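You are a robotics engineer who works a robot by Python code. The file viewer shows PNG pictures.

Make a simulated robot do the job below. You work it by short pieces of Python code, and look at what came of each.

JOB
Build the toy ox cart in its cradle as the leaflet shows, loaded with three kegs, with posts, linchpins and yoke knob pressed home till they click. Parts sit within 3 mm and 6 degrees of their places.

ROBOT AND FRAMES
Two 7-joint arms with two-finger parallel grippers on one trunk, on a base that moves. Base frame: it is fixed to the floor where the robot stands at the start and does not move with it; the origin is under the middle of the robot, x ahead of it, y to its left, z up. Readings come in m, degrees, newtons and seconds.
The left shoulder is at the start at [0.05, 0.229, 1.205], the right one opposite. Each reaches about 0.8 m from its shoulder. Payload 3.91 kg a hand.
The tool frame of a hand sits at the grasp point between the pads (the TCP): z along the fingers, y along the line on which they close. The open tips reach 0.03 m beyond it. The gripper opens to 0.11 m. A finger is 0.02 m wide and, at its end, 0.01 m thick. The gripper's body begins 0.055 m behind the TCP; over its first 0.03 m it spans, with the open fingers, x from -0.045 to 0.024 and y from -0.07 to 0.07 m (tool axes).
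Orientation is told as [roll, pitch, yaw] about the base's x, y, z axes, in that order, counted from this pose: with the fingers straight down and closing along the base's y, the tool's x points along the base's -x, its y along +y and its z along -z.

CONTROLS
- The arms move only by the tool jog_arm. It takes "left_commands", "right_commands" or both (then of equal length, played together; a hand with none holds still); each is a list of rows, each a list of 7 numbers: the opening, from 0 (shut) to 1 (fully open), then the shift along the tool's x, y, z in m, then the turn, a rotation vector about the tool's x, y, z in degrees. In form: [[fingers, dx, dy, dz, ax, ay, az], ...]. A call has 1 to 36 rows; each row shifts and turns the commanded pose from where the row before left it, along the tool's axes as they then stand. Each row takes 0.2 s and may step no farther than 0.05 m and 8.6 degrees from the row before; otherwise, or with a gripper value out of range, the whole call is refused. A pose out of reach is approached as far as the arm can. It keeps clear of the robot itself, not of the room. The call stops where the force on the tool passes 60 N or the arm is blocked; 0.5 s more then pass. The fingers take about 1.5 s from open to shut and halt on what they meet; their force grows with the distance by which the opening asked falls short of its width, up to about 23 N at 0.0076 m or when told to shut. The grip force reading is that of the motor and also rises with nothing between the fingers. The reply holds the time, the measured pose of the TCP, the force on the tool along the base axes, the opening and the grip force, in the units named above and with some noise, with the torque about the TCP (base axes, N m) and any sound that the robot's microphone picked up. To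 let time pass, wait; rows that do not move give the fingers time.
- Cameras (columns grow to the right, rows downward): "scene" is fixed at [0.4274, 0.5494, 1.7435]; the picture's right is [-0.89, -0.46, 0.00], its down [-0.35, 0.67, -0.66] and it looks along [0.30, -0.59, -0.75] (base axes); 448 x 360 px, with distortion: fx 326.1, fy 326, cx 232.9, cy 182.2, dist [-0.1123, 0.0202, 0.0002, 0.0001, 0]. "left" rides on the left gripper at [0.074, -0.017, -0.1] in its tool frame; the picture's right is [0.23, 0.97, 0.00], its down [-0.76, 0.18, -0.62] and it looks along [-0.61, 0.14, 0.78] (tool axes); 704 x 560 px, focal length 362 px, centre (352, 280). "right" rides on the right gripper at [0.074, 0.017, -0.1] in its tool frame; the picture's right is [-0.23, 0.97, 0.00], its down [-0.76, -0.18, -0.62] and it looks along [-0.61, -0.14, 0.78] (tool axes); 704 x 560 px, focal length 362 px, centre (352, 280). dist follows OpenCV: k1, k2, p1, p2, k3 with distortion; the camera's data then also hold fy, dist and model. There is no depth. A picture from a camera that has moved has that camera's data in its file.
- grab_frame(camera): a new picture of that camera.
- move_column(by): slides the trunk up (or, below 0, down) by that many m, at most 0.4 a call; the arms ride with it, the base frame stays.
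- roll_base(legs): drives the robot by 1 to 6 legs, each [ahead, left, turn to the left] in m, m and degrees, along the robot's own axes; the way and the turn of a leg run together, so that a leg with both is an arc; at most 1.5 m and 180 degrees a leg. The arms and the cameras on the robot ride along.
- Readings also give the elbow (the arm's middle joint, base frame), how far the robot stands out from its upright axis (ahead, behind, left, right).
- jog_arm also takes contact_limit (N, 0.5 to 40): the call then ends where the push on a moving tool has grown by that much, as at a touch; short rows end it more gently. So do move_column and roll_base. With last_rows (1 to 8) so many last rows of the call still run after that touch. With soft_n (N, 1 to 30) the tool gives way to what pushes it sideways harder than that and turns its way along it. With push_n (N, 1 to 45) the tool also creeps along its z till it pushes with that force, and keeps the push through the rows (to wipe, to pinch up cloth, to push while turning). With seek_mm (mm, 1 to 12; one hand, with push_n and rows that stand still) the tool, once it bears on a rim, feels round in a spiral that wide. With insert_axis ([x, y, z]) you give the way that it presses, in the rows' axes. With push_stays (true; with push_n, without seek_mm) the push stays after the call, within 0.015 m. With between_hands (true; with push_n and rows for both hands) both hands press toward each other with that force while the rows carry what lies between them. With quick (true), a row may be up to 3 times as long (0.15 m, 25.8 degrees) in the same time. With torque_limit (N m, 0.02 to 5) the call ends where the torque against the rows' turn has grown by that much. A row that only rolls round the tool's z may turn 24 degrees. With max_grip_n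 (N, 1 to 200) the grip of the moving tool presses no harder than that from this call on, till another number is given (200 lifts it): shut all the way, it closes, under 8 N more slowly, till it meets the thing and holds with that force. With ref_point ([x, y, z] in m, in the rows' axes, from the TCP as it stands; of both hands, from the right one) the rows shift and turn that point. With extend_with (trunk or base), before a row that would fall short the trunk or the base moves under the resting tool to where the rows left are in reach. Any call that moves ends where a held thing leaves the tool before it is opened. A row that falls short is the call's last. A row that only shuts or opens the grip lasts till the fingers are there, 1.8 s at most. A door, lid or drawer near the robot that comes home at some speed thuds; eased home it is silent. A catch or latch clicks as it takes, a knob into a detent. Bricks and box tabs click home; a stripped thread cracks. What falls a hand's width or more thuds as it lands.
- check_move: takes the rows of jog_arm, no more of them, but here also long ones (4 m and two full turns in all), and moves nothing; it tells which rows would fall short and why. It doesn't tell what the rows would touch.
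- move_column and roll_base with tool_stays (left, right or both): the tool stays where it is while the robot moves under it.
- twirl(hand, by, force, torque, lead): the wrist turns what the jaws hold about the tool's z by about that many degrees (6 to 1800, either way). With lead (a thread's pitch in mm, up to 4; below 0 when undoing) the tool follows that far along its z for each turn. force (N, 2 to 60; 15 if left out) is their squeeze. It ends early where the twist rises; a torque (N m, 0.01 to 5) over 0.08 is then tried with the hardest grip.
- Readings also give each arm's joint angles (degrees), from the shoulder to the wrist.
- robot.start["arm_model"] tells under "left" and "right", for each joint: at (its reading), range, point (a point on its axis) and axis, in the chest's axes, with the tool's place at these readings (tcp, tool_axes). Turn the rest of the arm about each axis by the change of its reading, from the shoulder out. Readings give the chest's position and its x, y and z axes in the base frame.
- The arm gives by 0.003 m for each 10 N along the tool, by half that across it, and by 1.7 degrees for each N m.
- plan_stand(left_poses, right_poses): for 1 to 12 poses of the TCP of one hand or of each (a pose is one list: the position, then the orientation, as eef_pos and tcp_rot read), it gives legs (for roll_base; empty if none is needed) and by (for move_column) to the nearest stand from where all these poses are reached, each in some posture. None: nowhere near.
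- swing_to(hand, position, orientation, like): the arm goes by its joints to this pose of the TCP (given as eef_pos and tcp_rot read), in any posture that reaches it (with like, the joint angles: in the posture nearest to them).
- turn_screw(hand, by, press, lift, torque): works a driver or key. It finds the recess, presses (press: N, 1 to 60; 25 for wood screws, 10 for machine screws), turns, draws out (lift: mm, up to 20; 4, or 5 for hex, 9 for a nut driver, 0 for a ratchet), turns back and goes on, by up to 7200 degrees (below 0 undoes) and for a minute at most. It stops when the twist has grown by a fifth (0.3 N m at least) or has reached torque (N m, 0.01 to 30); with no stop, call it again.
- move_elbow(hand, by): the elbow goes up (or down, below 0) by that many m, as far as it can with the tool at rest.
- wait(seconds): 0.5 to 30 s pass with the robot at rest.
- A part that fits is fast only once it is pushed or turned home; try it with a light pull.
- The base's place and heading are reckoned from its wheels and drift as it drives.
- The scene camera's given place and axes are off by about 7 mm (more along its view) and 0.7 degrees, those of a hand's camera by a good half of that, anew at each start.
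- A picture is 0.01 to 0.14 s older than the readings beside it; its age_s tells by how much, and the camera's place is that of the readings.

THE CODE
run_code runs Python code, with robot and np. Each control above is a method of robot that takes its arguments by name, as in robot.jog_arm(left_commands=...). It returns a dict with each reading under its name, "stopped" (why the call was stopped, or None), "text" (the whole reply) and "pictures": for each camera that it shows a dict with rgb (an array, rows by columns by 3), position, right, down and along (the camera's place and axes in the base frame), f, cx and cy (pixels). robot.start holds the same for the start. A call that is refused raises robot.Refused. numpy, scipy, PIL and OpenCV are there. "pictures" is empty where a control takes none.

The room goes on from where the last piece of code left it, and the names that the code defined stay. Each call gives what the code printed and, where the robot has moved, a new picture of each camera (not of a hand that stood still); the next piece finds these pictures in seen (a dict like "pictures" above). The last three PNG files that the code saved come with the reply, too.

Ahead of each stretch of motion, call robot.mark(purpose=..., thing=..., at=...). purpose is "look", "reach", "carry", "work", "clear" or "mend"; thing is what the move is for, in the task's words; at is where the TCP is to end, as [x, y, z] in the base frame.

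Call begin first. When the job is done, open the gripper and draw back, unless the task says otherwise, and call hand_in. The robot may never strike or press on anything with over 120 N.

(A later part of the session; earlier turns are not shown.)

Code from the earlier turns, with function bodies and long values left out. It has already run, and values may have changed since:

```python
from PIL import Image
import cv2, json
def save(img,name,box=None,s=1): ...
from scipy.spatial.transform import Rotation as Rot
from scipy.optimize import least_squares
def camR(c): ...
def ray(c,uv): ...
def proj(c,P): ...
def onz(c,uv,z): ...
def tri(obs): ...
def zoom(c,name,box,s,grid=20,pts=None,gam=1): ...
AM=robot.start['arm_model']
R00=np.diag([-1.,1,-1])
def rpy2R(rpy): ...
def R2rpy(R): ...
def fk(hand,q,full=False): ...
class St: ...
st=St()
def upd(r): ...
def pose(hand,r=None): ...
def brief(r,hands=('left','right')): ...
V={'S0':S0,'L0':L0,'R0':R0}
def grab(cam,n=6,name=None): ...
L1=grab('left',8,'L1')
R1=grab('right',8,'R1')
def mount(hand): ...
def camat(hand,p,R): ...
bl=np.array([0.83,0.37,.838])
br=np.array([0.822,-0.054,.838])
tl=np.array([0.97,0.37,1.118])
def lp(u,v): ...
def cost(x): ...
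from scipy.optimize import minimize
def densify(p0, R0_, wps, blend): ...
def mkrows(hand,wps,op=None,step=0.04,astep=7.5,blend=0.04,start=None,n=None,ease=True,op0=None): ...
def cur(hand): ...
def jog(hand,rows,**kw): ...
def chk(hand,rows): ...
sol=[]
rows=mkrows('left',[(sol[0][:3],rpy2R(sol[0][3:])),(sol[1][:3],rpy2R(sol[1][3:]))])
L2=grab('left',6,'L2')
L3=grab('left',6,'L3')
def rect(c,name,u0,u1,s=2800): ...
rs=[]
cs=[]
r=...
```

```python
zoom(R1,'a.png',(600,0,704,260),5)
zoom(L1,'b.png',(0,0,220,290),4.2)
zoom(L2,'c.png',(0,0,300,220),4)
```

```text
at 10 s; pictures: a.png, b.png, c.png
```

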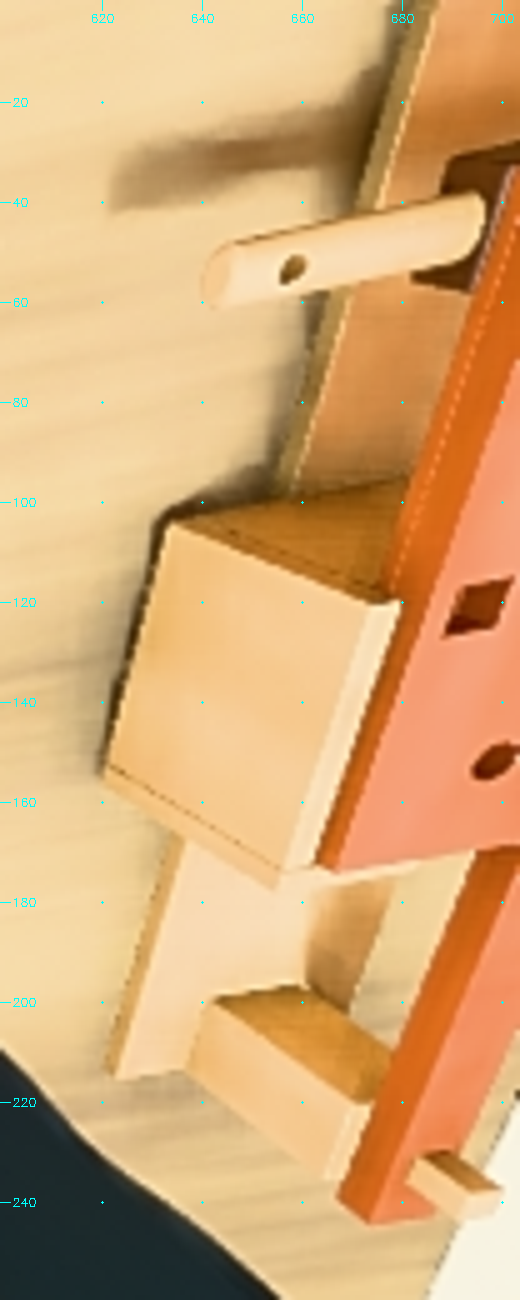

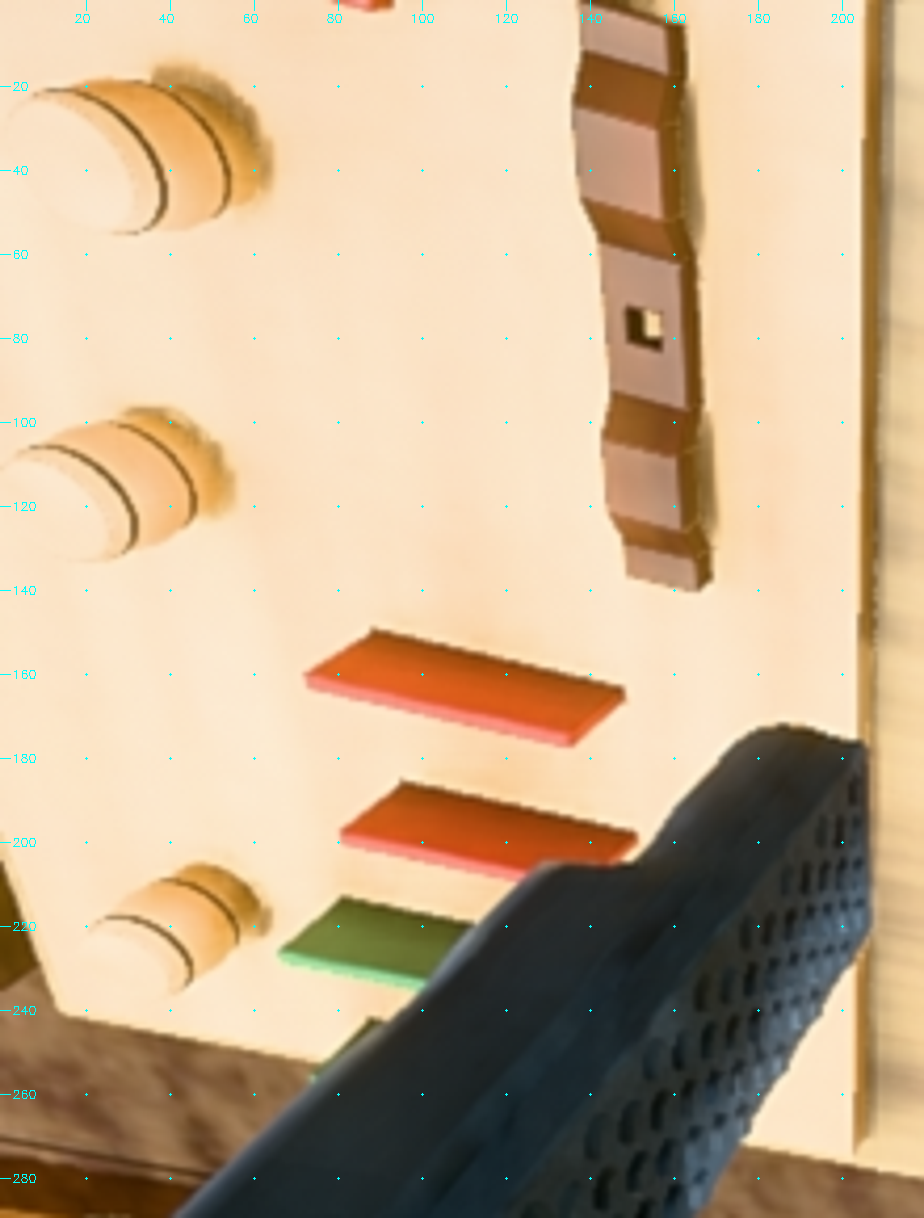

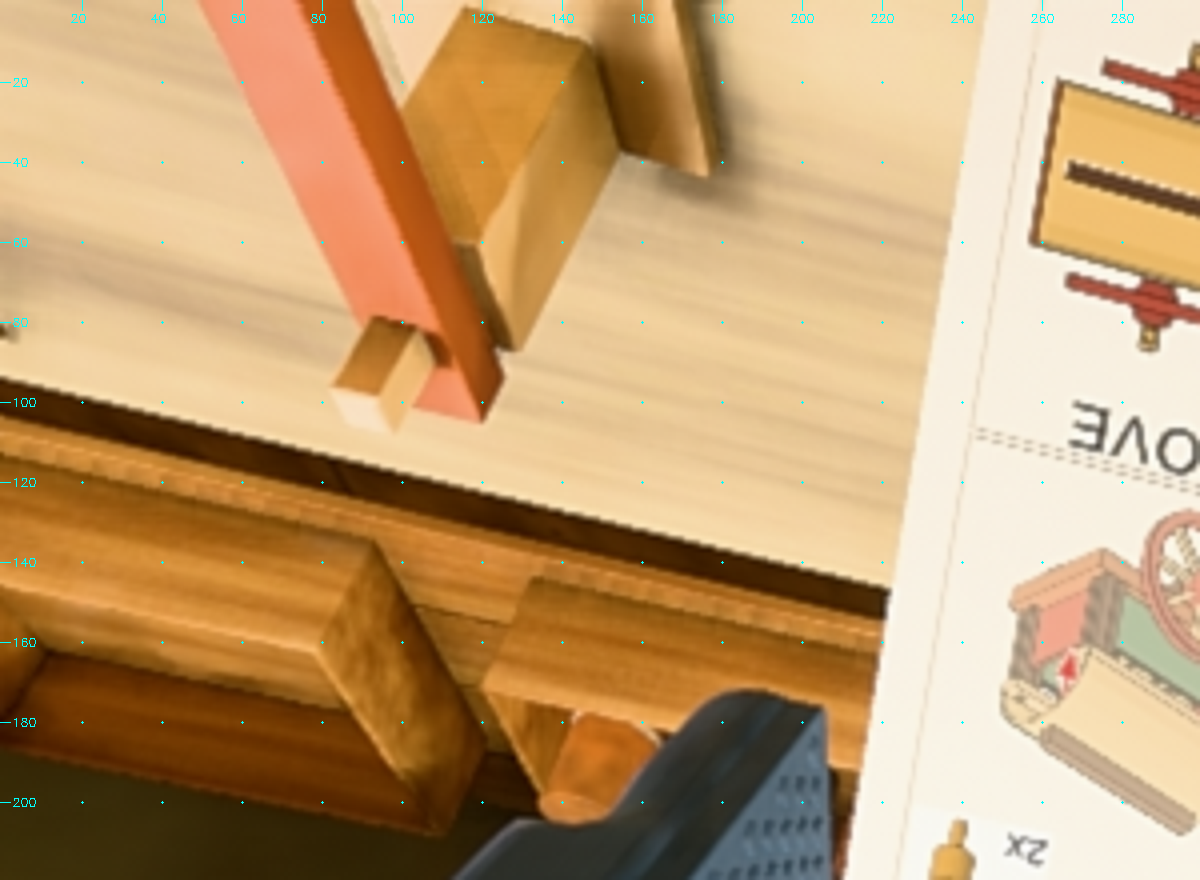

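```python
for k,e in dict(S0=None,L0=0,R0=0,L1=1,R1=1,L2=1,L3=1).items(): V[k]['ep']=e
st.ep=1
def Z(x0,y0,s): return lambda X,Y:(x0+X/s-.5,y0+Y/s-.5)
O={}
def ob(view,z,**kw):
    for k,v in kw.items(): O.setdefault(k,{})[view]=z(*v) if z else v
ob('L1',Z(250,0,4.2),hRL=(742.7,104.5),k1=(516,208),k2=(469,392),k3=(427,555),hFR=(243,632),hFL=(548,710),sR=(277,774),sL=(454,818),axR=(114,274),axL=(792,472),bFR=(170,821),bFL=(521,903),peg=(285,1143),leafBR=(606,889))
ob('R0',Z(460,140,4),hRL=(605,292),hFR=(280,652),sR=(314,714),axR=(151,496),bFR=(241,756),bRL=(650,235))
ob('R1',Z(600,0,5),axR=(293,269),hFR=(479,607),sR=(494,762),bFR=(337,870),peg=(477,1203),poleR=(370,1224))
ob('L0',Z(0,90,4),hRL=(978,500),hFL=(950,826),hFR=(711,782),sL=(900,888),sR=(760,863),k2=(835,650),k3=(833,738),axL=(1106,671),bFL=(969,936),bRL=(1017,456),yh=(240,551),tNL=(338,155),p1=(97,295),r1bL=(217,746),r1bR=(77,718),leafBR=(1108,866))
ob('L2',Z(0,0,4),peg=(364,411),poleL=(483,422))
ob('L1',Z(250,0,4.2),poleL=(300,1154))
ob('S0',Z(195,95,8),hRL=(684,832),hRR=(763,696),hFL=(383,703),hFR=(472,580),sL=(326,647),sR=(382,573),k1=(657,734),k2=(575,698),k3=(492,666),axL=(478,867),yh=(657,441),knob=(803,240),seatL=(821,407),seatR=(871,328))
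ob('R0',Z(220,170,5),yh=(918,596),tNL=(1036,143),tNR=(132,305),p1=(966,366),p2=(780,397),p3=(599,432),p4=(416,462),pin1=(247,384),pin2=(310,536),knob=(382,668),r1bL=(898,801),r1bR=(712,826),seatL=(742,495),seatR=(518,529))
ob('R1',Z(280,0,4),yh=(880,508),tNR=(39,87),p2=(853,35),p3=(626,91),p4=(405,144),pin1=(169,177),pin2=(220,416),knob=(281,616),r1bL=(799,822),r1bR=(597,857),r2bL=(796,940),r2bR=(605,971),g1bR=(547,1084),g1bL=(863,1036),seatL=(723,320),seatR=(464,374),r1tR=(617,916),r1tL=(827,879),r2tR=(626,1032),r2tL=(823,999),g1tR=(563,1145),g1tL=(891,1096),g2tR=(572,1239),g2tL=(887,1193),g2bL=(859,1132),g2bR=(557,1177))
ob('L1',Z(0,0,4.2),yh=(644,328),r1bL=(624,687),r1bR=(373,629),r2bR=(402,781),r2bL=(637,834),g1bR=(343,897),r1tR=(306,680),r1tL=(574,740),r2tR=(341,837),g1tR=(280,955))
ob('L1',Z(490,20,5),w1=(648,376),w2=(320,923),roofF=(800,1065))
ob('L0',Z(260,180,4),w1=(664,224),w2=(563,501),roofF=(877,603))
ob('S0',Z(150,90,5),w1=(455,898),w2=(245,803))
ob('S0',Z(55,120,6),leafBR=(949,474))
ZG={'bed':'hRL hRR hFL hFR sL sR k1 k2 k3 bFR bFL bRL'.split(),'tray':'tNL tNR r1bL r1bR r2bL r2bR g1bR g1bL g2bL g2bR'.split(),'ptop':['p1','p2','p3','p4'],'btop':'r1tR r1tL r2tR r2tL g1tR g1tL g2tR g2tL'.split(),'ax':['axL','axR'],'seat':['seatL','seatR'],'pin':['pin1','pin2'],'w':['w1','w2'],'pole':['poleL','poleR']}
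CAL={'left':np.zeros(6),'right':np.zeros(6),'scene':np.zeros(6)};EP={};VN={}
def camname(k): return V[k].get('cam') or {'S':'scene','L':'left','R':'right'}[k[0]]
def corr(c,cal=None,ep=None,vn=None,name=None):
    name=name or c['cam']; cal=CAL[name] if cal is None else cal
    R=camR(c);p=np.array(c['position'],float)
    if vn is not None: p=p+vn[:3];R=Rot.from_rotvec(vn[3:]).as_matrix()@R
    if name=='scene': p=p+cal[:3];R=Rot.from_rotvec(cal[3:]).as_matrix()@R
    else:
        t,M=mount(name);Rt=R@M.T; p=p+Rt@cal[:3];R=Rt@Rot.from_rotvec(cal[3:]).as_matrix()@M
    if ep is not None:
        Rz=Rot.from_rotvec([0,0,ep[2]]).as_matrix();o=np.array([.7,-.2,0]);p=Rz@(p-o)+o+[ep[0],ep[1],0];R=Rz@R
    d=dict(c);d['position']=p;d['right'],d['down'],d['along']=R.T;return d
for k in V: V[k]['cam']=camname(k)
PT={}
def cv_(k): return corr(V[k],ep=EP.get(V[k]['ep']),vn=VN.get(k))
def BA(verbose=True,sp=0.0004,sr=0.12):
    zg={p:g for g,l in ZG.items() for p in l}
    names=[p for p in O if len(O[p])>=2 or p in zg]
    views=sorted({v for p in names for v in O[p]}); eps=sorted({V[v]['ep'] for v in views if V[v]['ep'] not in (None,st.ep)})
    for p in names:
        if p not in PT and len(O[p])>=2: PT[p]=tri([(cv_(v),np.array(uv)) for v,uv in O[p].items()])[0]
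    groups=sorted({zg[p] for p in names if p in zg}); z0={g:np.mean([PT[p][2] for p in ZG[g] if p in PT]) for g in groups}
    for p in names:
        if p not in PT: v,uv=list(O[p].items())[0];PT[p]=onz(cv_(v),uv,z0[zg[p]])
    idx={};x0=[];sig=[]
    def add(k,v,s): idx[k]=slice(len(x0),len(x0)+len(v));x0.extend(v);sig.extend(s)
    for h in CAL: add(h,CAL[h],[.003]*3+[np.radians(.3)]*3 if h!='scene' else [.007]*3+[np.radians(.6)]*3)
    for e in eps: add(('e',e),EP.get(e,np.zeros(3)),[.008,.008,.01])
    for v in views: add(('v',v),VN.get(v,np.zeros(6)),[sp]*3+[np.radians(sr)]*3 if v[0]!='S' else [1e-5]*6)
    for g in groups: add(('z',g),[z0[g]],[np.inf])
    for p in names: add(('p',p),PT[p][:2] if p in zg else PT[p],[np.inf]*(2 if p in zg else 3))
    x0=np.array(x0);sig=np.array(sig);pri=np.isfinite(sig)
    byv={v:[p for p in names if v in O[p]] for v in views};uvs={v:np.array([O[p][v] for p in byv[v]]) for v in views}
    def pts(x): return {p:(np.r_[x[idx['p',p]],x[idx['z',zg[p]]]] if p in zg else x[idx['p',p]]) for p in names}
    def res(x):
        P=pts(x);out=[]
        for v in views:
            e=V[v]['ep'];c=corr(V[v],x[idx[V[v]['cam']]],x[idx['e',e]] if e in eps else None,x[idx['v',v]])
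            out.append((np.atleast_2d(proj(c,[P[p] for p in byv[v]]))-uvs[v]).ravel()/.35)
        r=np.concatenate(out); r=np.sign(r)*np.sqrt(8*(np.sqrt(1+r*r/4)-1))
        return np.r_[r,x[pri]/sig[pri]]
    o=least_squares(res,x0,x_scale=1e-3,method='lm' if len(x0)<250 else 'trf',max_nfev=20*len(x0) if len(x0)<250 else 20);x=o.x;sd=np.sqrt(np.diag(np.linalg.pinv(o.jac.T@o.jac)))
    for h in CAL: CAL[h]=x[idx[h]]
    for e in eps: EP[e]=x[idx['e',e]]
    for v in views: VN[v]=x[idx['v',v]]
    PT.update(pts(x))
    if verbose:
        for h in CAL: print(h,(CAL[h][:3]*1e3).round(1),np.degrees(CAL[h][3:]).round(2),'sd',(sd[idx[h]][:3]*1e3).round(1),np.degrees(sd[idx[h]][3:]).round(2))
        for e in eps: print('ep',e,EP[e])
        for v in views:
            r=np.atleast_2d(proj(cv_(v),[PT[p] for p in byv[v]]))-uvs[v];n=np.linalg.norm(r,axis=1)
            print(v,'rms %.2f'%np.sqrt((n**2).mean()),(VN[v][:3]*1e3).round(1),np.degrees(VN[v][3:]).round(2),[(byv[v][i],r[i].round(1)) for i in np.where(n>1)[0]])
        print({g:(round(float(x[idx['z',g]][0]),4),round(float(sd[idx['z',g]][0]),4)) for g in groups})
BA()
for p in PT: print(p,PT[p])
```

```text
left [ 3.2  0.3 -2.8] [-0.21 -0.    0.15] sd [2.  2.2 1.9] [0.16 0.15 0.19]
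right [-3.5  0.4  4.4] [ 0.22 -0.2   0.24] sd [2.1 2.4 2. ] [0.16 0.15 0.19]
scene [-3.2 -3.9  4.8] [-0.32  0.69  0.18] sd [4.7 4.5 4.7] [0.2  0.28 0.2 ]
ep 0 [ 0.006  -0.003   0.0014]
L0 rms 3.15 [ 0.   0.1 -0.2] [0.08 0.06 0.05] [('r1bL', array([13.5,  1.1])), ('roofF', array([-0.4, -1.9]))]
L1 rms 0.31 [-0.1 -0.1  0.3] [-0.07 -0.04 -0.08] []
L2 rms 0.12 [ 0.  0. -0.] [ 0.02 -0.02  0.02] []
R0 rms 0.36 [-0.  -0.1  0.2] [-0.03 -0.07 -0.04] []
R1 rms 0.21 [ 0.1  0.1 -0.2] [-0.    0.04  0.  ] []
S0 rms 0.19 [-0. -0.  0.] [-0.  0.  0.] []
{'ax': (0.9215, 0.0026), 'bed': (0.9397, 0.0025), 'btop': (0.9047, 0.0028), 'pin': (0.8817, 0.0031), 'pole': (0.934, 0.0027), 'ptop': (0.9368, 0.0027), 'seat': (0.8958, 0.0029), 'tray': (0.8688, 0.0029), 'w': (0.8786, 0.0029)}
hRL [ 0.5803 -0.0992  0.9397]
k1 [ 0.6088 -0.141   0.9397]
k2 [ 0.6466 -0.1422  0.9397]
k3 [ 0.6844 -0.1435  0.9397]
hFR [ 0.7136 -0.1851  0.9397]
hFL [ 0.7158 -0.1033  0.9397]
sR [ 0.7499 -0.1704  0.9397]
sL [ 0.7513 -0.1203  0.9397]
axR [ 0.6443 -0.2275  0.9215]
axL [ 0.6492 -0.0571  0.9215]
bFR [ 0.7693 -0.1965  0.9397]
bFL [ 0.7723 -0.0949  0.9397]
peg [ 0.8628 -0.1477  0.9541]
leafBR [ 0.8029 -0.0518  0.857 ]
bRL [ 0.5636 -0.0894  0.9397]
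yh [ 0.6944 -0.3644  0.8817]
tNL [ 0.5473 -0.3088  0.8688]
p1 [ 0.572  -0.3397  0.9368]
r1bL [ 0.8022 -0.3867  0.8688]
r1bR [ 0.8007 -0.4574  0.8688]
poleL [ 0.881 -0.141  0.934]
knob [ 0.6851 -0.5473  0.8811]
seatL [ 0.6293 -0.4111  0.8958]
seatR [ 0.6265 -0.4812  0.8958]
tNR [ 0.5389 -0.5779  0.8688]
p2 [ 0.5696 -0.3895  0.9368]
p3 [ 0.5685 -0.4391  0.9368]
p4 [ 0.5669 -0.4896  0.9368]
pin1 [ 0.565  -0.549   0.8817]
pin2 [ 0.6244 -0.5509  0.8817]
r2bL [ 0.8529 -0.3878  0.8688]
r2bR [ 0.8504 -0.4591  0.8688]
g1bR [ 0.8996 -0.487   0.8688]
r1tR [ 0.803  -0.457   0.9047]
r1tL [ 0.8049 -0.3861  0.9047]
r2tR [ 0.8528 -0.4582  0.9047]
g1tR [ 0.9014 -0.4865  0.9047]
w1 [0.5933 0.149  0.8786]
w2 [0.7327 0.154  0.8786]
roofF [0.7337 0.2911 0.9034]
poleR [ 0.8811 -0.1541  0.934 ]
hRR [ 0.578  -0.1814  0.9397]
g1bL [ 0.9037 -0.3628  0.8688]
r2tL [ 0.8549 -0.3881  0.9047]
g1tL [ 0.9058 -0.3632  0.9047]
g2tR [ 0.9527 -0.4885  0.9047]
g2tL [ 0.956  -0.3636  0.9047]
g2bL [ 0.9538 -0.3638  0.8688]
g2bR [ 0.9501 -0.4892  0.8688]
at 10 s; pictures: none, as the robot has not moved
```

```python
del O['r1bL']['L0'];BA()
KO=[]
def ko(view,z,k,h,*pts):
    for p in pts: KO.append((view,k,h,z(*p)))
z=Z(220,170,5);ko('R0',z,0,0,(550,612),(590,596),(629,607));ko('R0',z,0,1,(547,668),(565,649),(590,643),(615,652),(631,677));ko('R0',z,1,0,(532,797),(570,782),(605,793));ko('R0',z,1,1,(528,850),(566,831),(604,853))
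z=Z(280,0,4);ko('R1',z,0,0,(480,520),(520,499),(556,516));ko('R1',z,0,1,(480,560),(495,534),(527,524),(560,538),(577,572));ko('R1',z,1,0,(428,793),(465,771),(498,786));ko('R1',z,1,1,(428,836),(445,812),(472,804),(500,815),(513,840));ko('R1',z,2,0,(428,1130),(455,1117),(485,1127));ko('R1',z,2,1,(428,1170),(460,1152),(495,1172))
z=Z(0,0,4.2);ko('L1',z,0,0,(145,83),(200,120),(229,180),(218,215));ko('L1',z,0,1,(55,89),(115,115),(160,175),(160,213),(135,232));ko('L1',z,1,0,(120,423),(170,455),(195,500),(190,523));ko('L1',z,1,1,(35,447),(90,465),(130,510),(130,548));ko('L1',z,2,0,(180,879),(220,900),(238,935));ko('L1',z,2,1,(110,917),(160,927),(190,965))
def fitkegs():
    C={v:cv_(v) for v in {k[0] for k in KO}}
    f=lambda x:[np.linalg.norm(onz(C[v],uv,x[6+h])[:2]-x[2*k:2*k+2])-x[8] for v,k,h,uv in KO]
    o=least_squares(f,[.685,-.483,.765,-.51,.91,-.54,.88,.9,.014]);print(o.x,np.std(o.fun));return o.x
KX=fitkegs()
c=cv_('L1');print('hole dia',np.linalg.norm(onz(c,Z(250,0,4.2)(413,392),PT['k2'][2])-onz(c,Z(250,0,4.2)(526,392),PT['k2'][2])))
def circ(c,r,z,n=24): a=np.linspace(0,2*np.pi,n,endpoint=False);return np.c_[c[0]+r*np.cos(a),c[1]+r*np.sin(a),np.full(n,z)]
zoom(R1,'a.png',(370,100,450,230),9,10,pts=proj(cv_('R1'),np.vstack([circ(KX[:2],KX[8],KX[7],12),circ(KX[:2],0.012,0.912,12)])),gam=3)
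```

```text
left [ 3.2  0.6 -2.8] [-0.2   0.    0.16] sd [2.  2.2 1.9] [0.16 0.15 0.19]
right [-3.5  0.2  4.3] [ 0.22 -0.2   0.22] sd [2.1 2.4 2. ] [0.16 0.15 0.19]
scene [-3.  -4.2  3.9] [-0.32  0.68  0.17] sd [4.7 4.5 4.7] [0.2  0.28 0.2 ]
ep 0 [ 0.006  -0.0029  0.0003]
L0 rms 0.56 [ 0.   0.1 -0.2] [0.07 0.06 0.03] [('roofF', array([-0.4, -2. ]))]
L1 rms 0.29 [-0.1 -0.2  0.3] [-0.07 -0.05 -0.07] []
L2 rms 0.11 [ 0.   0.1 -0. ] [ 0.02 -0.02  0.03] []
R0 rms 0.35 [-0.  -0.1  0.2] [-0.04 -0.07 -0.03] []
R1 rms 0.19 [ 0.1  0.1 -0.2] [ 0.01  0.04 -0.01] []
S0 rms 0.18 [-0. -0.  0.] [-0.  0.  0.] []
{'ax': (0.9213, 0.0026), 'bed': (0.9396, 0.0025), 'btop': (0.9044, 0.0028), 'pin': (0.8813, 0.0031), 'pole': (0.934, 0.0027), 'ptop': (0.9365, 0.0027), 'seat': (0.8955, 0.0029), 'tray': (0.8684, 0.0029), 'w': (0.8788, 0.0029)}
[ 0.6805 -0.4727  0.7635 -0.5022  0.9084 -0.5272  0.8839  0.9079  0.0142] 0.000595210816224777
hole dia 0.026389112849846554
at 10 s; pictures: a.png
```

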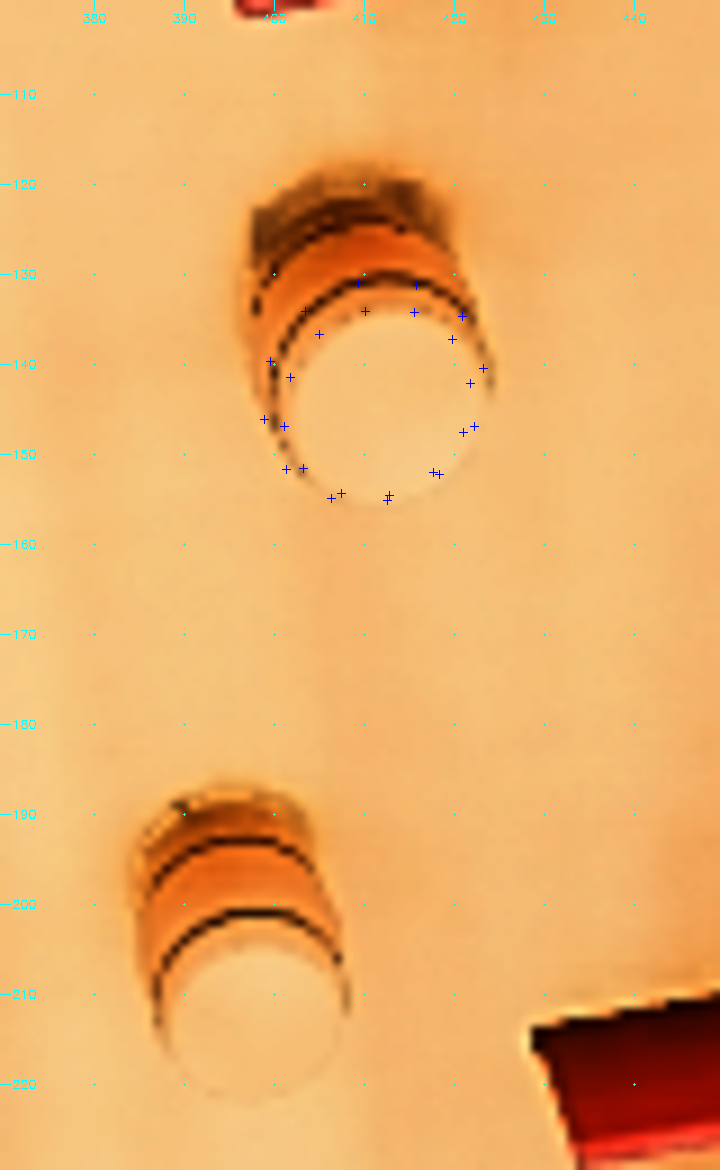

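```python
def mount(hand):
    s=1 if hand=='left' else -1
    t=np.array([0.0739,-0.017*s,-0.1]); al=np.array([-0.6078,0.1417*s,0.7814]);al/=np.linalg.norm(al)
    ri=np.array([al[1],-al[0],0]);ri/=np.linalg.norm(ri); dn=np.cross(al,ri)
    return t,np.array([ri,dn,al]).T
def tcpc(c,hand=None):
    t,M=mount(hand or c['cam']);R=camR(c)@M.T;return np.array(c['position'])-R@t,R
st.cmd={h:pose(h) for h in ('left','right')}
def cur(hand): return st.cmd[hand]
def integ(p,R,rows):
    for w in rows: p=p+R@np.array(w[1:4]);R=R@Rot.from_rotvec(np.radians(w[4:7])).as_matrix()
    return p,R
LOG=[]
def jog(hand,rows,**kw):
    r=upd(robot.jog_arm(**{hand+'_commands':rows},**kw)); st.open[hand]=rows[-1][0]
    tgt=integ(*st.cmd[hand],rows); p,R=pose(hand)
    st.err=(p-tgt[0],np.degrees(Rot.from_matrix(R@tgt[1].T).as_rotvec()))
    if r['stopped'] or 'push_n' in kw or 'soft_n' in kw or np.linalg.norm(st.err[0])>0.005: st.cmd[hand]=(p,R)
    else: st.cmd[hand]=tgt
    LOG.append((hand,tgt,r['text']))
    return r
def brief(r,hands=('right',)):
    s='t=%.1f stopped=%s err=%s %s'%(r['time'],r['stopped'],(st.err[0]*1e3).round(1),st.err[1].round(1))
    for h in hands:
        s+='\n %s p=%s rot=%s F=%s T=%s w=%s g=%s q=%s'%(h,r[h+'_eef_pos'],r[h+'_tcp_rot'],r[h+'_ft_force'],r[h+'_ft_torque'],r[h+'_gripper_width'],r[h+'_finger_force'],r[h+'_joint angles'])
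    known=('time','trunk travel','robot x','stands out','chest ')+tuple(h+'_'+k for h in ('left','right') for k in ('eef','tcp','ft_','gripper_w','finger_f','joint a','elbow'))
    for l in r['text'].split('\n'):
        if not l.startswith(known) and l.strip(): s+='\n | '+l
    s+=' chest %s'%(r['chest position'])
    print(s)
def look(hand,name,n=5):
    c=grab(hand,n,name);c['ep']=st.ep;c['r']=st.last;p,R=tcpc(c);print(name,'tcp by camera',p,R2rpy(R).round(2));return c
def YP(yaw,pitch=0,roll=0):
    # yaw about the vertical, then pitch about the closing axis (below 0: fingers point forward), then roll about tool x
    return Rot.from_euler('ZYX',[yaw,pitch,roll],degrees=True).as_matrix()@R00
def longrows(hand,wps,start=None):
    p,R=start or cur(hand);rows=[]
    for pn,Rn in wps:
        pn=np.array(pn,float);rows.append([st.open[hand]]+list(map(float,R.T@(pn-p)))+list(map(float,np.degrees(Rot.from_matrix(R.T@Rn).as_rotvec()))));p,R=pn,Rn
    return rows
def chkw(hand,wps): print(robot.check_move(**{hand+'_commands':longrows(hand,wps)})['text'])
k1=KX[:2];k2=KX[2:4];k3=KX[4:6]
chkw('right',[([*k1,.975],YP(-15)),([*k1,.912],YP(-15)),([*k1,1.02],YP(-15)),([.684,-.143,1.02],YP(-2)),([.684,-.143,.98],YP(-2)),([*k2,.98],YP(-20)),([*k2,.912],YP(-20)),([*k2,1.0],YP(-20)),([*k3,.98],YP(-35,-22)),([*k3,.912],YP(-35,-22)),([*k3,1.0],YP(-35,-22)),([.609,-.141,1.02],YP(-2,-22)),([.609,-.141,.98],YP(-2,-22))])
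robot.mark(purpose='reach',thing='keg',at=[*k1,.912])
r=jog('right',mkrows('right',[([k1[0],k1[1],1.05],YP(-15)),([*k1,.972],YP(-15))],op=0.5));brief(r)
c=look('right','R2')
```

```text
right hand would fall short: row 4, 5, 6, 9, 10, 11, 12, 13 (row 4: joint 1, 2 at its end (1 is at the shoulder); short by 0.149 m and 6.0 degrees; another posture of the arm reaches the last pose; with extend_with the robot looks for a place from which the rows are in reach)
t=12.4 stopped=None err=[0.7 0.4 0.2] [ 0.1 -0.   0. ]
 right p=[0.6812, -0.4723, 0.9722] rot=[0.1, 0.0, -15.0] F=[0.3, 0.0, 0.3] T=[-0.02, -0.03, -0.01] w=0.0545 g=0.1 q=[-49.9, 135.7, 23.5, 103.3, -65.3, 52.0, -131.1]
 | right joints allow a turn about the tool's z of: [310.0, -40.0] chest [0.2333, -0.1543, 1.2072]
R2 tcp by camera [ 0.6812 -0.4716  0.9711] [  0.11   0.11 -14.98]
at 12 s; pictures: scene, right
```

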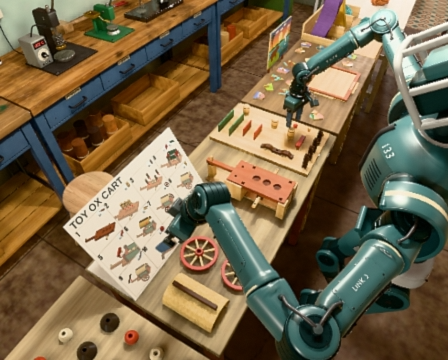

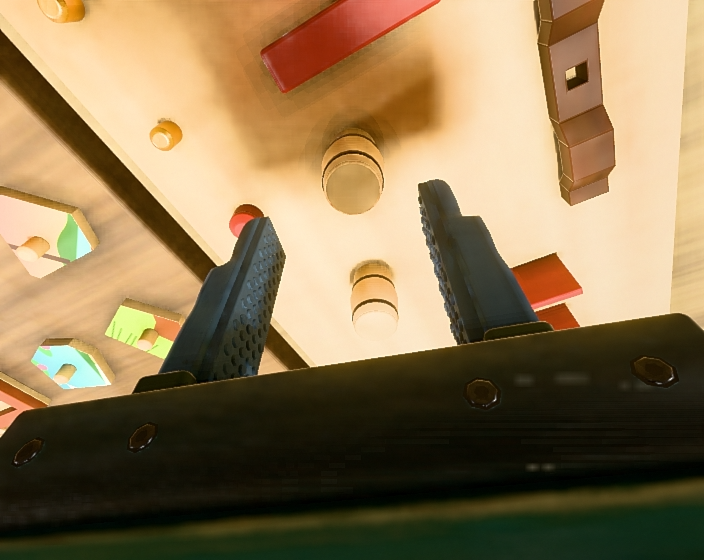

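```python
RNG=np.array(AM['right']['range'])
_AX={h:np.array([np.array(a)/np.linalg.norm(a) for a in AM[h]['axis']]) for h in AM}
def _rod(a,t):
    K=np.array([[0,-a[2],a[1]],[a[2],0,-a[0]],[-a[1],a[0],0]]);return np.eye(3)+np.sin(t)*K+(1-np.cos(t))*K@K
def fkj(hand,q):
    m=AM[hand];R=np.eye(3);t=np.zeros(3);pts=[];ax=[]
    for i in range(7):
        a=_AX[hand][i];p=np.array(m['point'][i]);pts.append(R@p+t);ax.append(R@a)
        Ri=_rod(a,np.radians(q[i]-m['at'][i]));t=t+R@(p-Ri@p);R=R@Ri
    P=R@np.array(m['tcp'])+t;RR=R@np.array(m['tool_axes']).T;pts=np.array(pts);ax=np.array(ax)
    return P,RR,pts,np.vstack([np.cross(ax,P-pts).T,ax.T])
def ik(hand,p,R,q0,chest=None,it=60,center=0.0):
    ch=np.array(st.last['chest position'] if chest is None else chest);p=np.array(p)-ch;q=np.array(q0,float)
    mid=RNG.mean(1);hw=(RNG[:,1]-RNG[:,0])/2
    for i in range(it):
        P,RR,pts,J=fkj(hand,q);e=np.r_[p-P,.2*Rot.from_matrix(R@RR.T).as_rotvec()];J=J.copy();J[3:]*=.2
        Jp=J.T@np.linalg.inv(J@J.T+1e-5*np.eye(6));dq=np.degrees(Jp@e)
        if center and i<it-8:
            x=(q-mid)/hw;x[3]=0;dq+=(np.eye(7)-Jp@J)@(-center*x**5*30)
        m=np.abs(dq).max()
        if m>15:dq*=15/m
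        q=np.clip(q+dq,RNG[:,0],RNG[:,1])
        if not center and m<.01:break
    P,RR,pts,J=fkj(hand,q);return q,np.linalg.norm(p-P)+.2*Rot.from_matrix(R@RR.T).magnitude(),pts+ch
def iksols(hand,p,R,chest=None,n=25,center=0.3):
    rg=np.random.default_rng(0);out=[]
    for i in range(n):
        q,e,pts=ik(hand,p,R,rg.uniform(RNG[:,0],RNG[:,1]),chest,100,center)
        if e<.002 and not any(np.abs(q-o[0]).max()<15 for o in out): out.append((q,pts))
    for q,pts in out: print('   ',q.round(0),'elbow',pts[3].round(2))
    return out
for nm,p,R in [('keg1',[*k1,.912],YP(-15)),('k3 hole',[.684,-.143,.98],YP(-2)),('far keg',[*k3,.912],YP(-35,-22)),('post1',[.572,-.34,.94],YP(-2)),('post hole',[.58,-.1,1.0],YP(-2))]:
    print(nm);iksols('right',p,R)
print(st.last['right_elbow'])
```

```text
keg1
    [  71.   61.  -85.  101. -101.   80. -125.] elbow [ 0.44 -0.65  1.16]
    [  39.  -22.   40.  101.  -43. -115.  -31.] elbow [ 0.48 -0.28  0.99]
    [-61. 135.  28. 101. 107. -48.  53.] elbow [ 0.49 -0.6   1.3 ]
    [ 59.  60. -69. 101.  74. -87.  53.] elbow [ 0.43 -0.64  1.12]
k3 hole
    [  93.   11. -100.   87.  -87.   81. -102.] elbow [ 0.59 -0.42  1.22]
    [ 89.  12. -96.  87.  89. -84.  78.] elbow [ 0.59 -0.43  1.2 ]
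far keg
    [ 71.  -8.  70.  39. -67. -65.   7.] elbow [ 0.58 -0.36  1.12]
    [  80.   29.  -94.   39. -106.   62. -129.] elbow [ 0.56 -0.52  1.15]
    [  66.   -5.   50.   39.  130.   70. -169.] elbow [ 0.57 -0.37  1.09]
    [ 74.  29. -78.  39.  62. -67.  49.] elbow [ 0.55 -0.52  1.13]
    [ 59.  11.  -1.  39.  -3. -78.  27.] elbow [ 0.55 -0.44  1.07]
    [ 77.  -9.  87.  39. -84. -59.   5.] elbow [ 0.59 -0.35  1.14]
post1
    [  79.   54.  -95.  128. -103.   84. -103.] elbow [ 0.48 -0.62  1.17]
    [-60. 142.  38. 128.  90. -51.  81.] elbow [ 0.51 -0.56  1.32]
post hole
    [  98.    6. -101.  103.  -84.   79.  -82.] elbow [ 0.59 -0.4   1.25]
    [ 94.   6. -97. 103.  92. -83.  98.] elbow [ 0.59 -0.4   1.23]
[0.4733, -0.5913, 1.3388]
at 12 s; pictures: none, as the robot has not moved
```

```python
qn=np.array(st.last['right_joint angles'])
qa,e,_=ik('right',[*k1,1.04],YP(-15),qn);print(qa,e)
qb,e,_=ik('right',[.684,-.143,1.05],YP(-2),[93,11,-100,87,-87,81,-102]);print(qb,e)
for t in np.linspace(0,1,11):
    P,RR,pts,J=fkj('right',qa+(qb-qa)*t);ch=st.last['chest position'];print((P+ch).round(3),R2rpy(RR).round(0),(pts[3]+ch).round(2))
zoom(V['R2'],'a.png',(220,100,500,350),4.4)
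zoom(V['R2'],'b.png',(0,0,440,240),2.8)
zoom(V['R2'],'c.png',(480,0,704,330),3.8)
```

```text
[ -40.6648  134.6203   25.0275  103.8414  -60.6134   61.3744 -133.4852] 3.189452785606037e-11
[  98.9167   11.8286  -95.3223   87.4766  -81.1221   86.9438 -102.9936] 3.2177800253470715e-11
[ 0.68  -0.473  1.04 ] [ -0.  -0. -15.] [ 0.44 -0.6   1.37]
[ 0.665 -0.562  1.06 ] [  4.  -2. -32.] [ 0.38 -0.64  1.35]
[ 0.639 -0.611  1.047] [ 11.   1. -44.] [ 0.33 -0.67  1.31]
[ 0.625 -0.616  1.012] [ 17.   8. -52.] [ 0.3  -0.69  1.25]
[ 0.632 -0.579  0.974] [ 23.  17. -52.] [ 0.31 -0.69  1.18]
[ 0.655 -0.507  0.951] [ 27.  24. -47.] [ 0.35 -0.68  1.13]
[ 0.68  -0.417  0.951] [ 30.  28. -37.] [ 0.4  -0.65  1.1 ]
[ 0.695 -0.323  0.971] [ 30.  27. -25.] [ 0.47 -0.6   1.1 ]
[ 0.696 -0.24   0.999] [ 25.  21. -16.] [ 0.53 -0.55  1.13]
[ 0.688 -0.179  1.026] [14. 12. -8.] [ 0.57 -0.49  1.18]
[ 0.684 -0.143  1.05 ] [ 0. -0. -2.] [ 0.59 -0.43  1.25]
at 12 s; pictures: a.png, b.png, c.png
```

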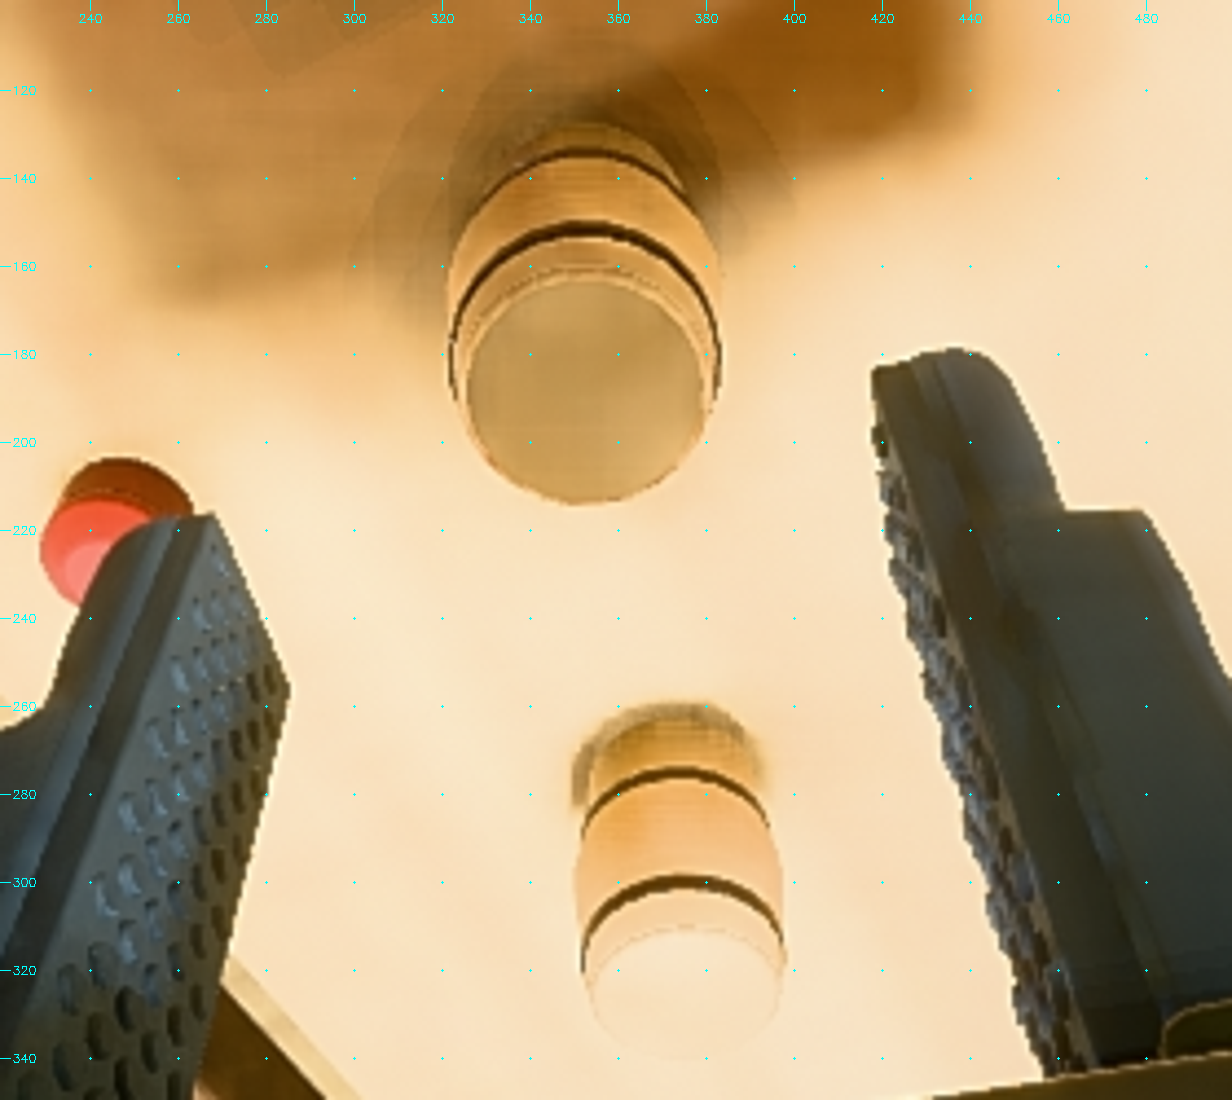

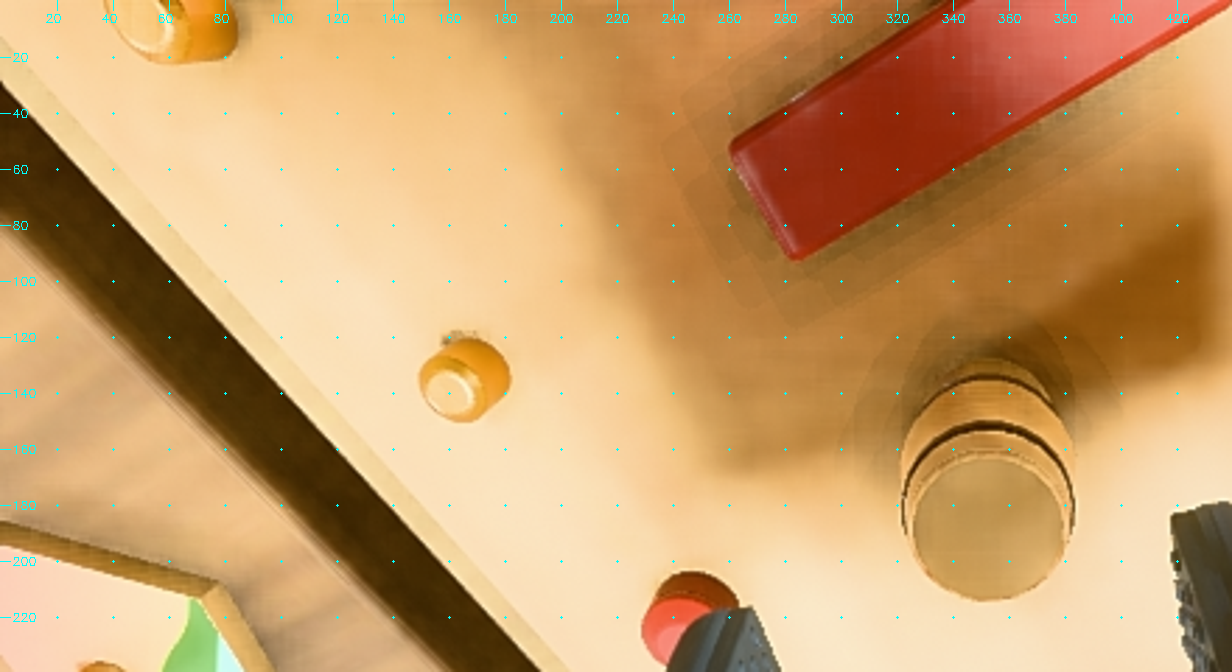

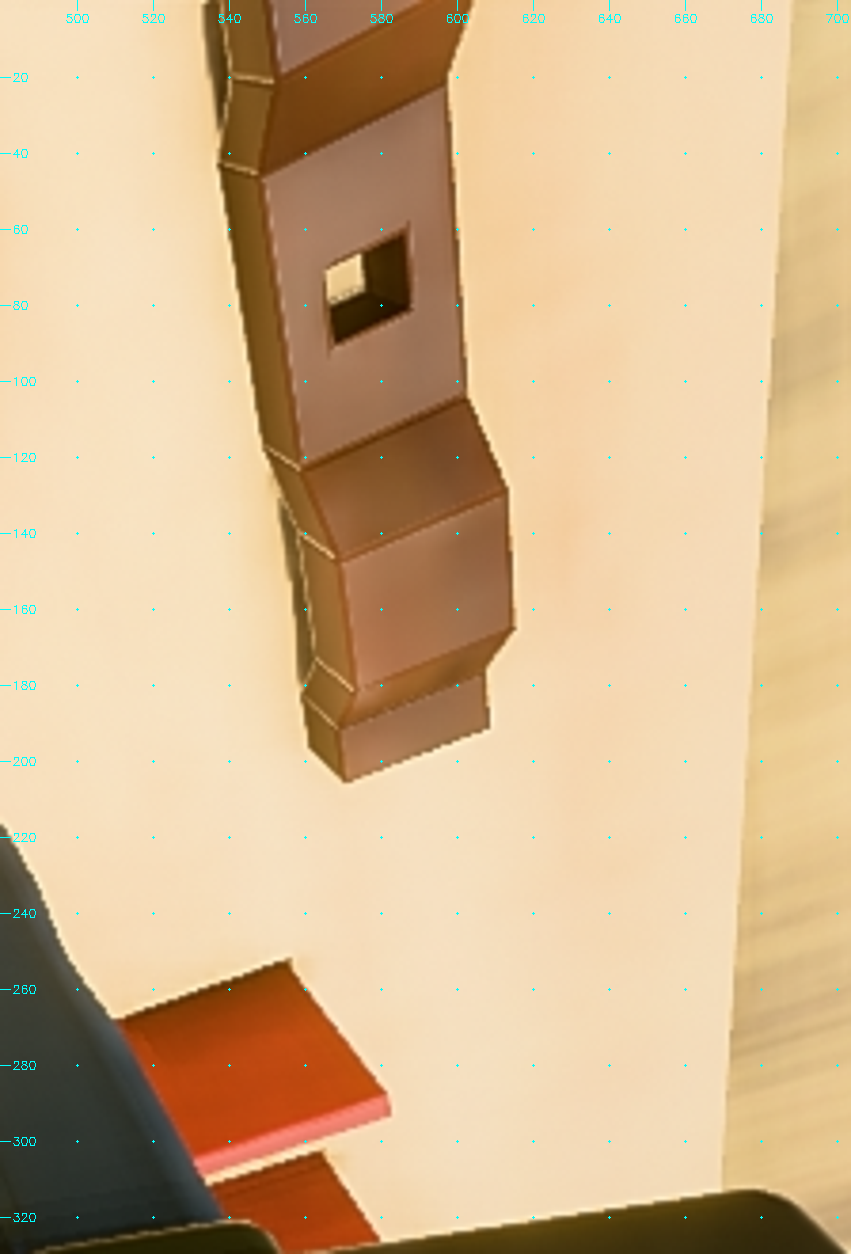

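```python
zoom(R1,'a.png',(170,215,250,295),10,10,gam=.7)
ob('R2',Z(480,0,3.8),yh=(368,287),r1bL=(290,959),r1tL=(389,1104),r2bL=(324,1151))
ob('R2',Z(0,0,2.8),pin2=(449,391))
FO={'right':[(+1,+1,.1098,(497.3,165.8)),(-1,+1,.1098,(497,215)),(+1,+1,.0545,(417.9,182.9)),(+1,-1,.0545,(267.7,216.1)),(-1,-1,.0545,(285.4,256.3))],
    'left':[(+1,-1,.1098,(206,176.5)),(-1,-1,.1098,(206.5,221.3)),(+1,+1,.1098,(482.8,233.5)),(-1,+1,.1098,(464,267.5))]}
def toolcam(h,cal=None):
    c=camat(h,np.zeros(3),np.eye(3));c['cam']=h;return corr(c,cal)
def fres(x,h,cal): return np.concatenate([proj(toolcam(h,cal),[sx*x[0],sy*(w/2+x[1]),x[2]])-uv for sx,sy,w,uv in FO[h]])
for h in FO:
    o=least_squares(lambda x:fres(x[:3],h,CAL[h]+np.r_[x[3:5],0,0,0,0]),[.01,0,.03,0,0]);print(h,o.x,o.fun.round(1))
for like in ([125,25,-125,87,-70,100,-102],[115,15,-115,87,-80,90,-102],[140,30,-140,87,-60,110,-102]):
  for z0,z1 in ((1.04,1.05),(1.1,1.05)):
    qa,e,_=ik('right',[*k1,z0],YP(-15),qn);qb,e,_=ik('right',[.684,-.143,z1],YP(-2),like)
    PP=np.array([fkj('right',qa+(qb-qa)*t)[0]+ch for t in np.linspace(0,1,11)]);print(qb.round(),e<.001,PP[:,2].round(3),PP[:,1].min())
```

```text
right [ 0.0098  0.0015  0.0273 -0.0024  0.0014] [ 0.2  0.  -0.3 -0.3  0.   0.2  0.1 -0.3 -0.1  0.3]
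left [ 0.0168  0.0443  0.1275  0.0548 -0.0109] [-0.1 -0.2  0.4 -1.3 -0.2  0.2 -0.1  1.5]
[ 111.    9. -110.   87.  -68.   75. -106.] True [1.04  1.06  1.045 1.009 0.974 0.958 0.968 0.992 1.016 1.033 1.05 ] -0.6088400571713402
[ 111.    9. -110.   87.  -68.   75. -106.] True [1.1   1.111 1.089 1.046 1.007 0.987 0.991 1.009 1.028 1.039 1.05 ] -0.6057851237523408
[ 107.   10. -105.   87.  -73.   79. -105.] True [1.04  1.06  1.046 1.01  0.974 0.956 0.962 0.985 1.011 1.031 1.05 ] -0.6098786915441942
[ 107.   10. -105.   87.  -73.   79. -105.] True [1.1   1.111 1.089 1.047 1.007 0.984 0.985 1.002 1.022 1.037 1.05 ] -0.6079581319799781
[ 116.    7. -117.   87.  -61.   70. -109.] True [1.04  1.06  1.044 1.007 0.974 0.963 0.977 1.002 1.023 1.035 1.05 ] -0.6067428963252893
[ 116.    7. -117.   87.  -61.   70. -109.] True [1.1   1.111 1.087 1.044 1.007 0.992 1.001 1.02  1.035 1.041 1.05 ] -0.6035136947791048
at 12 s; pictures: a.png
```

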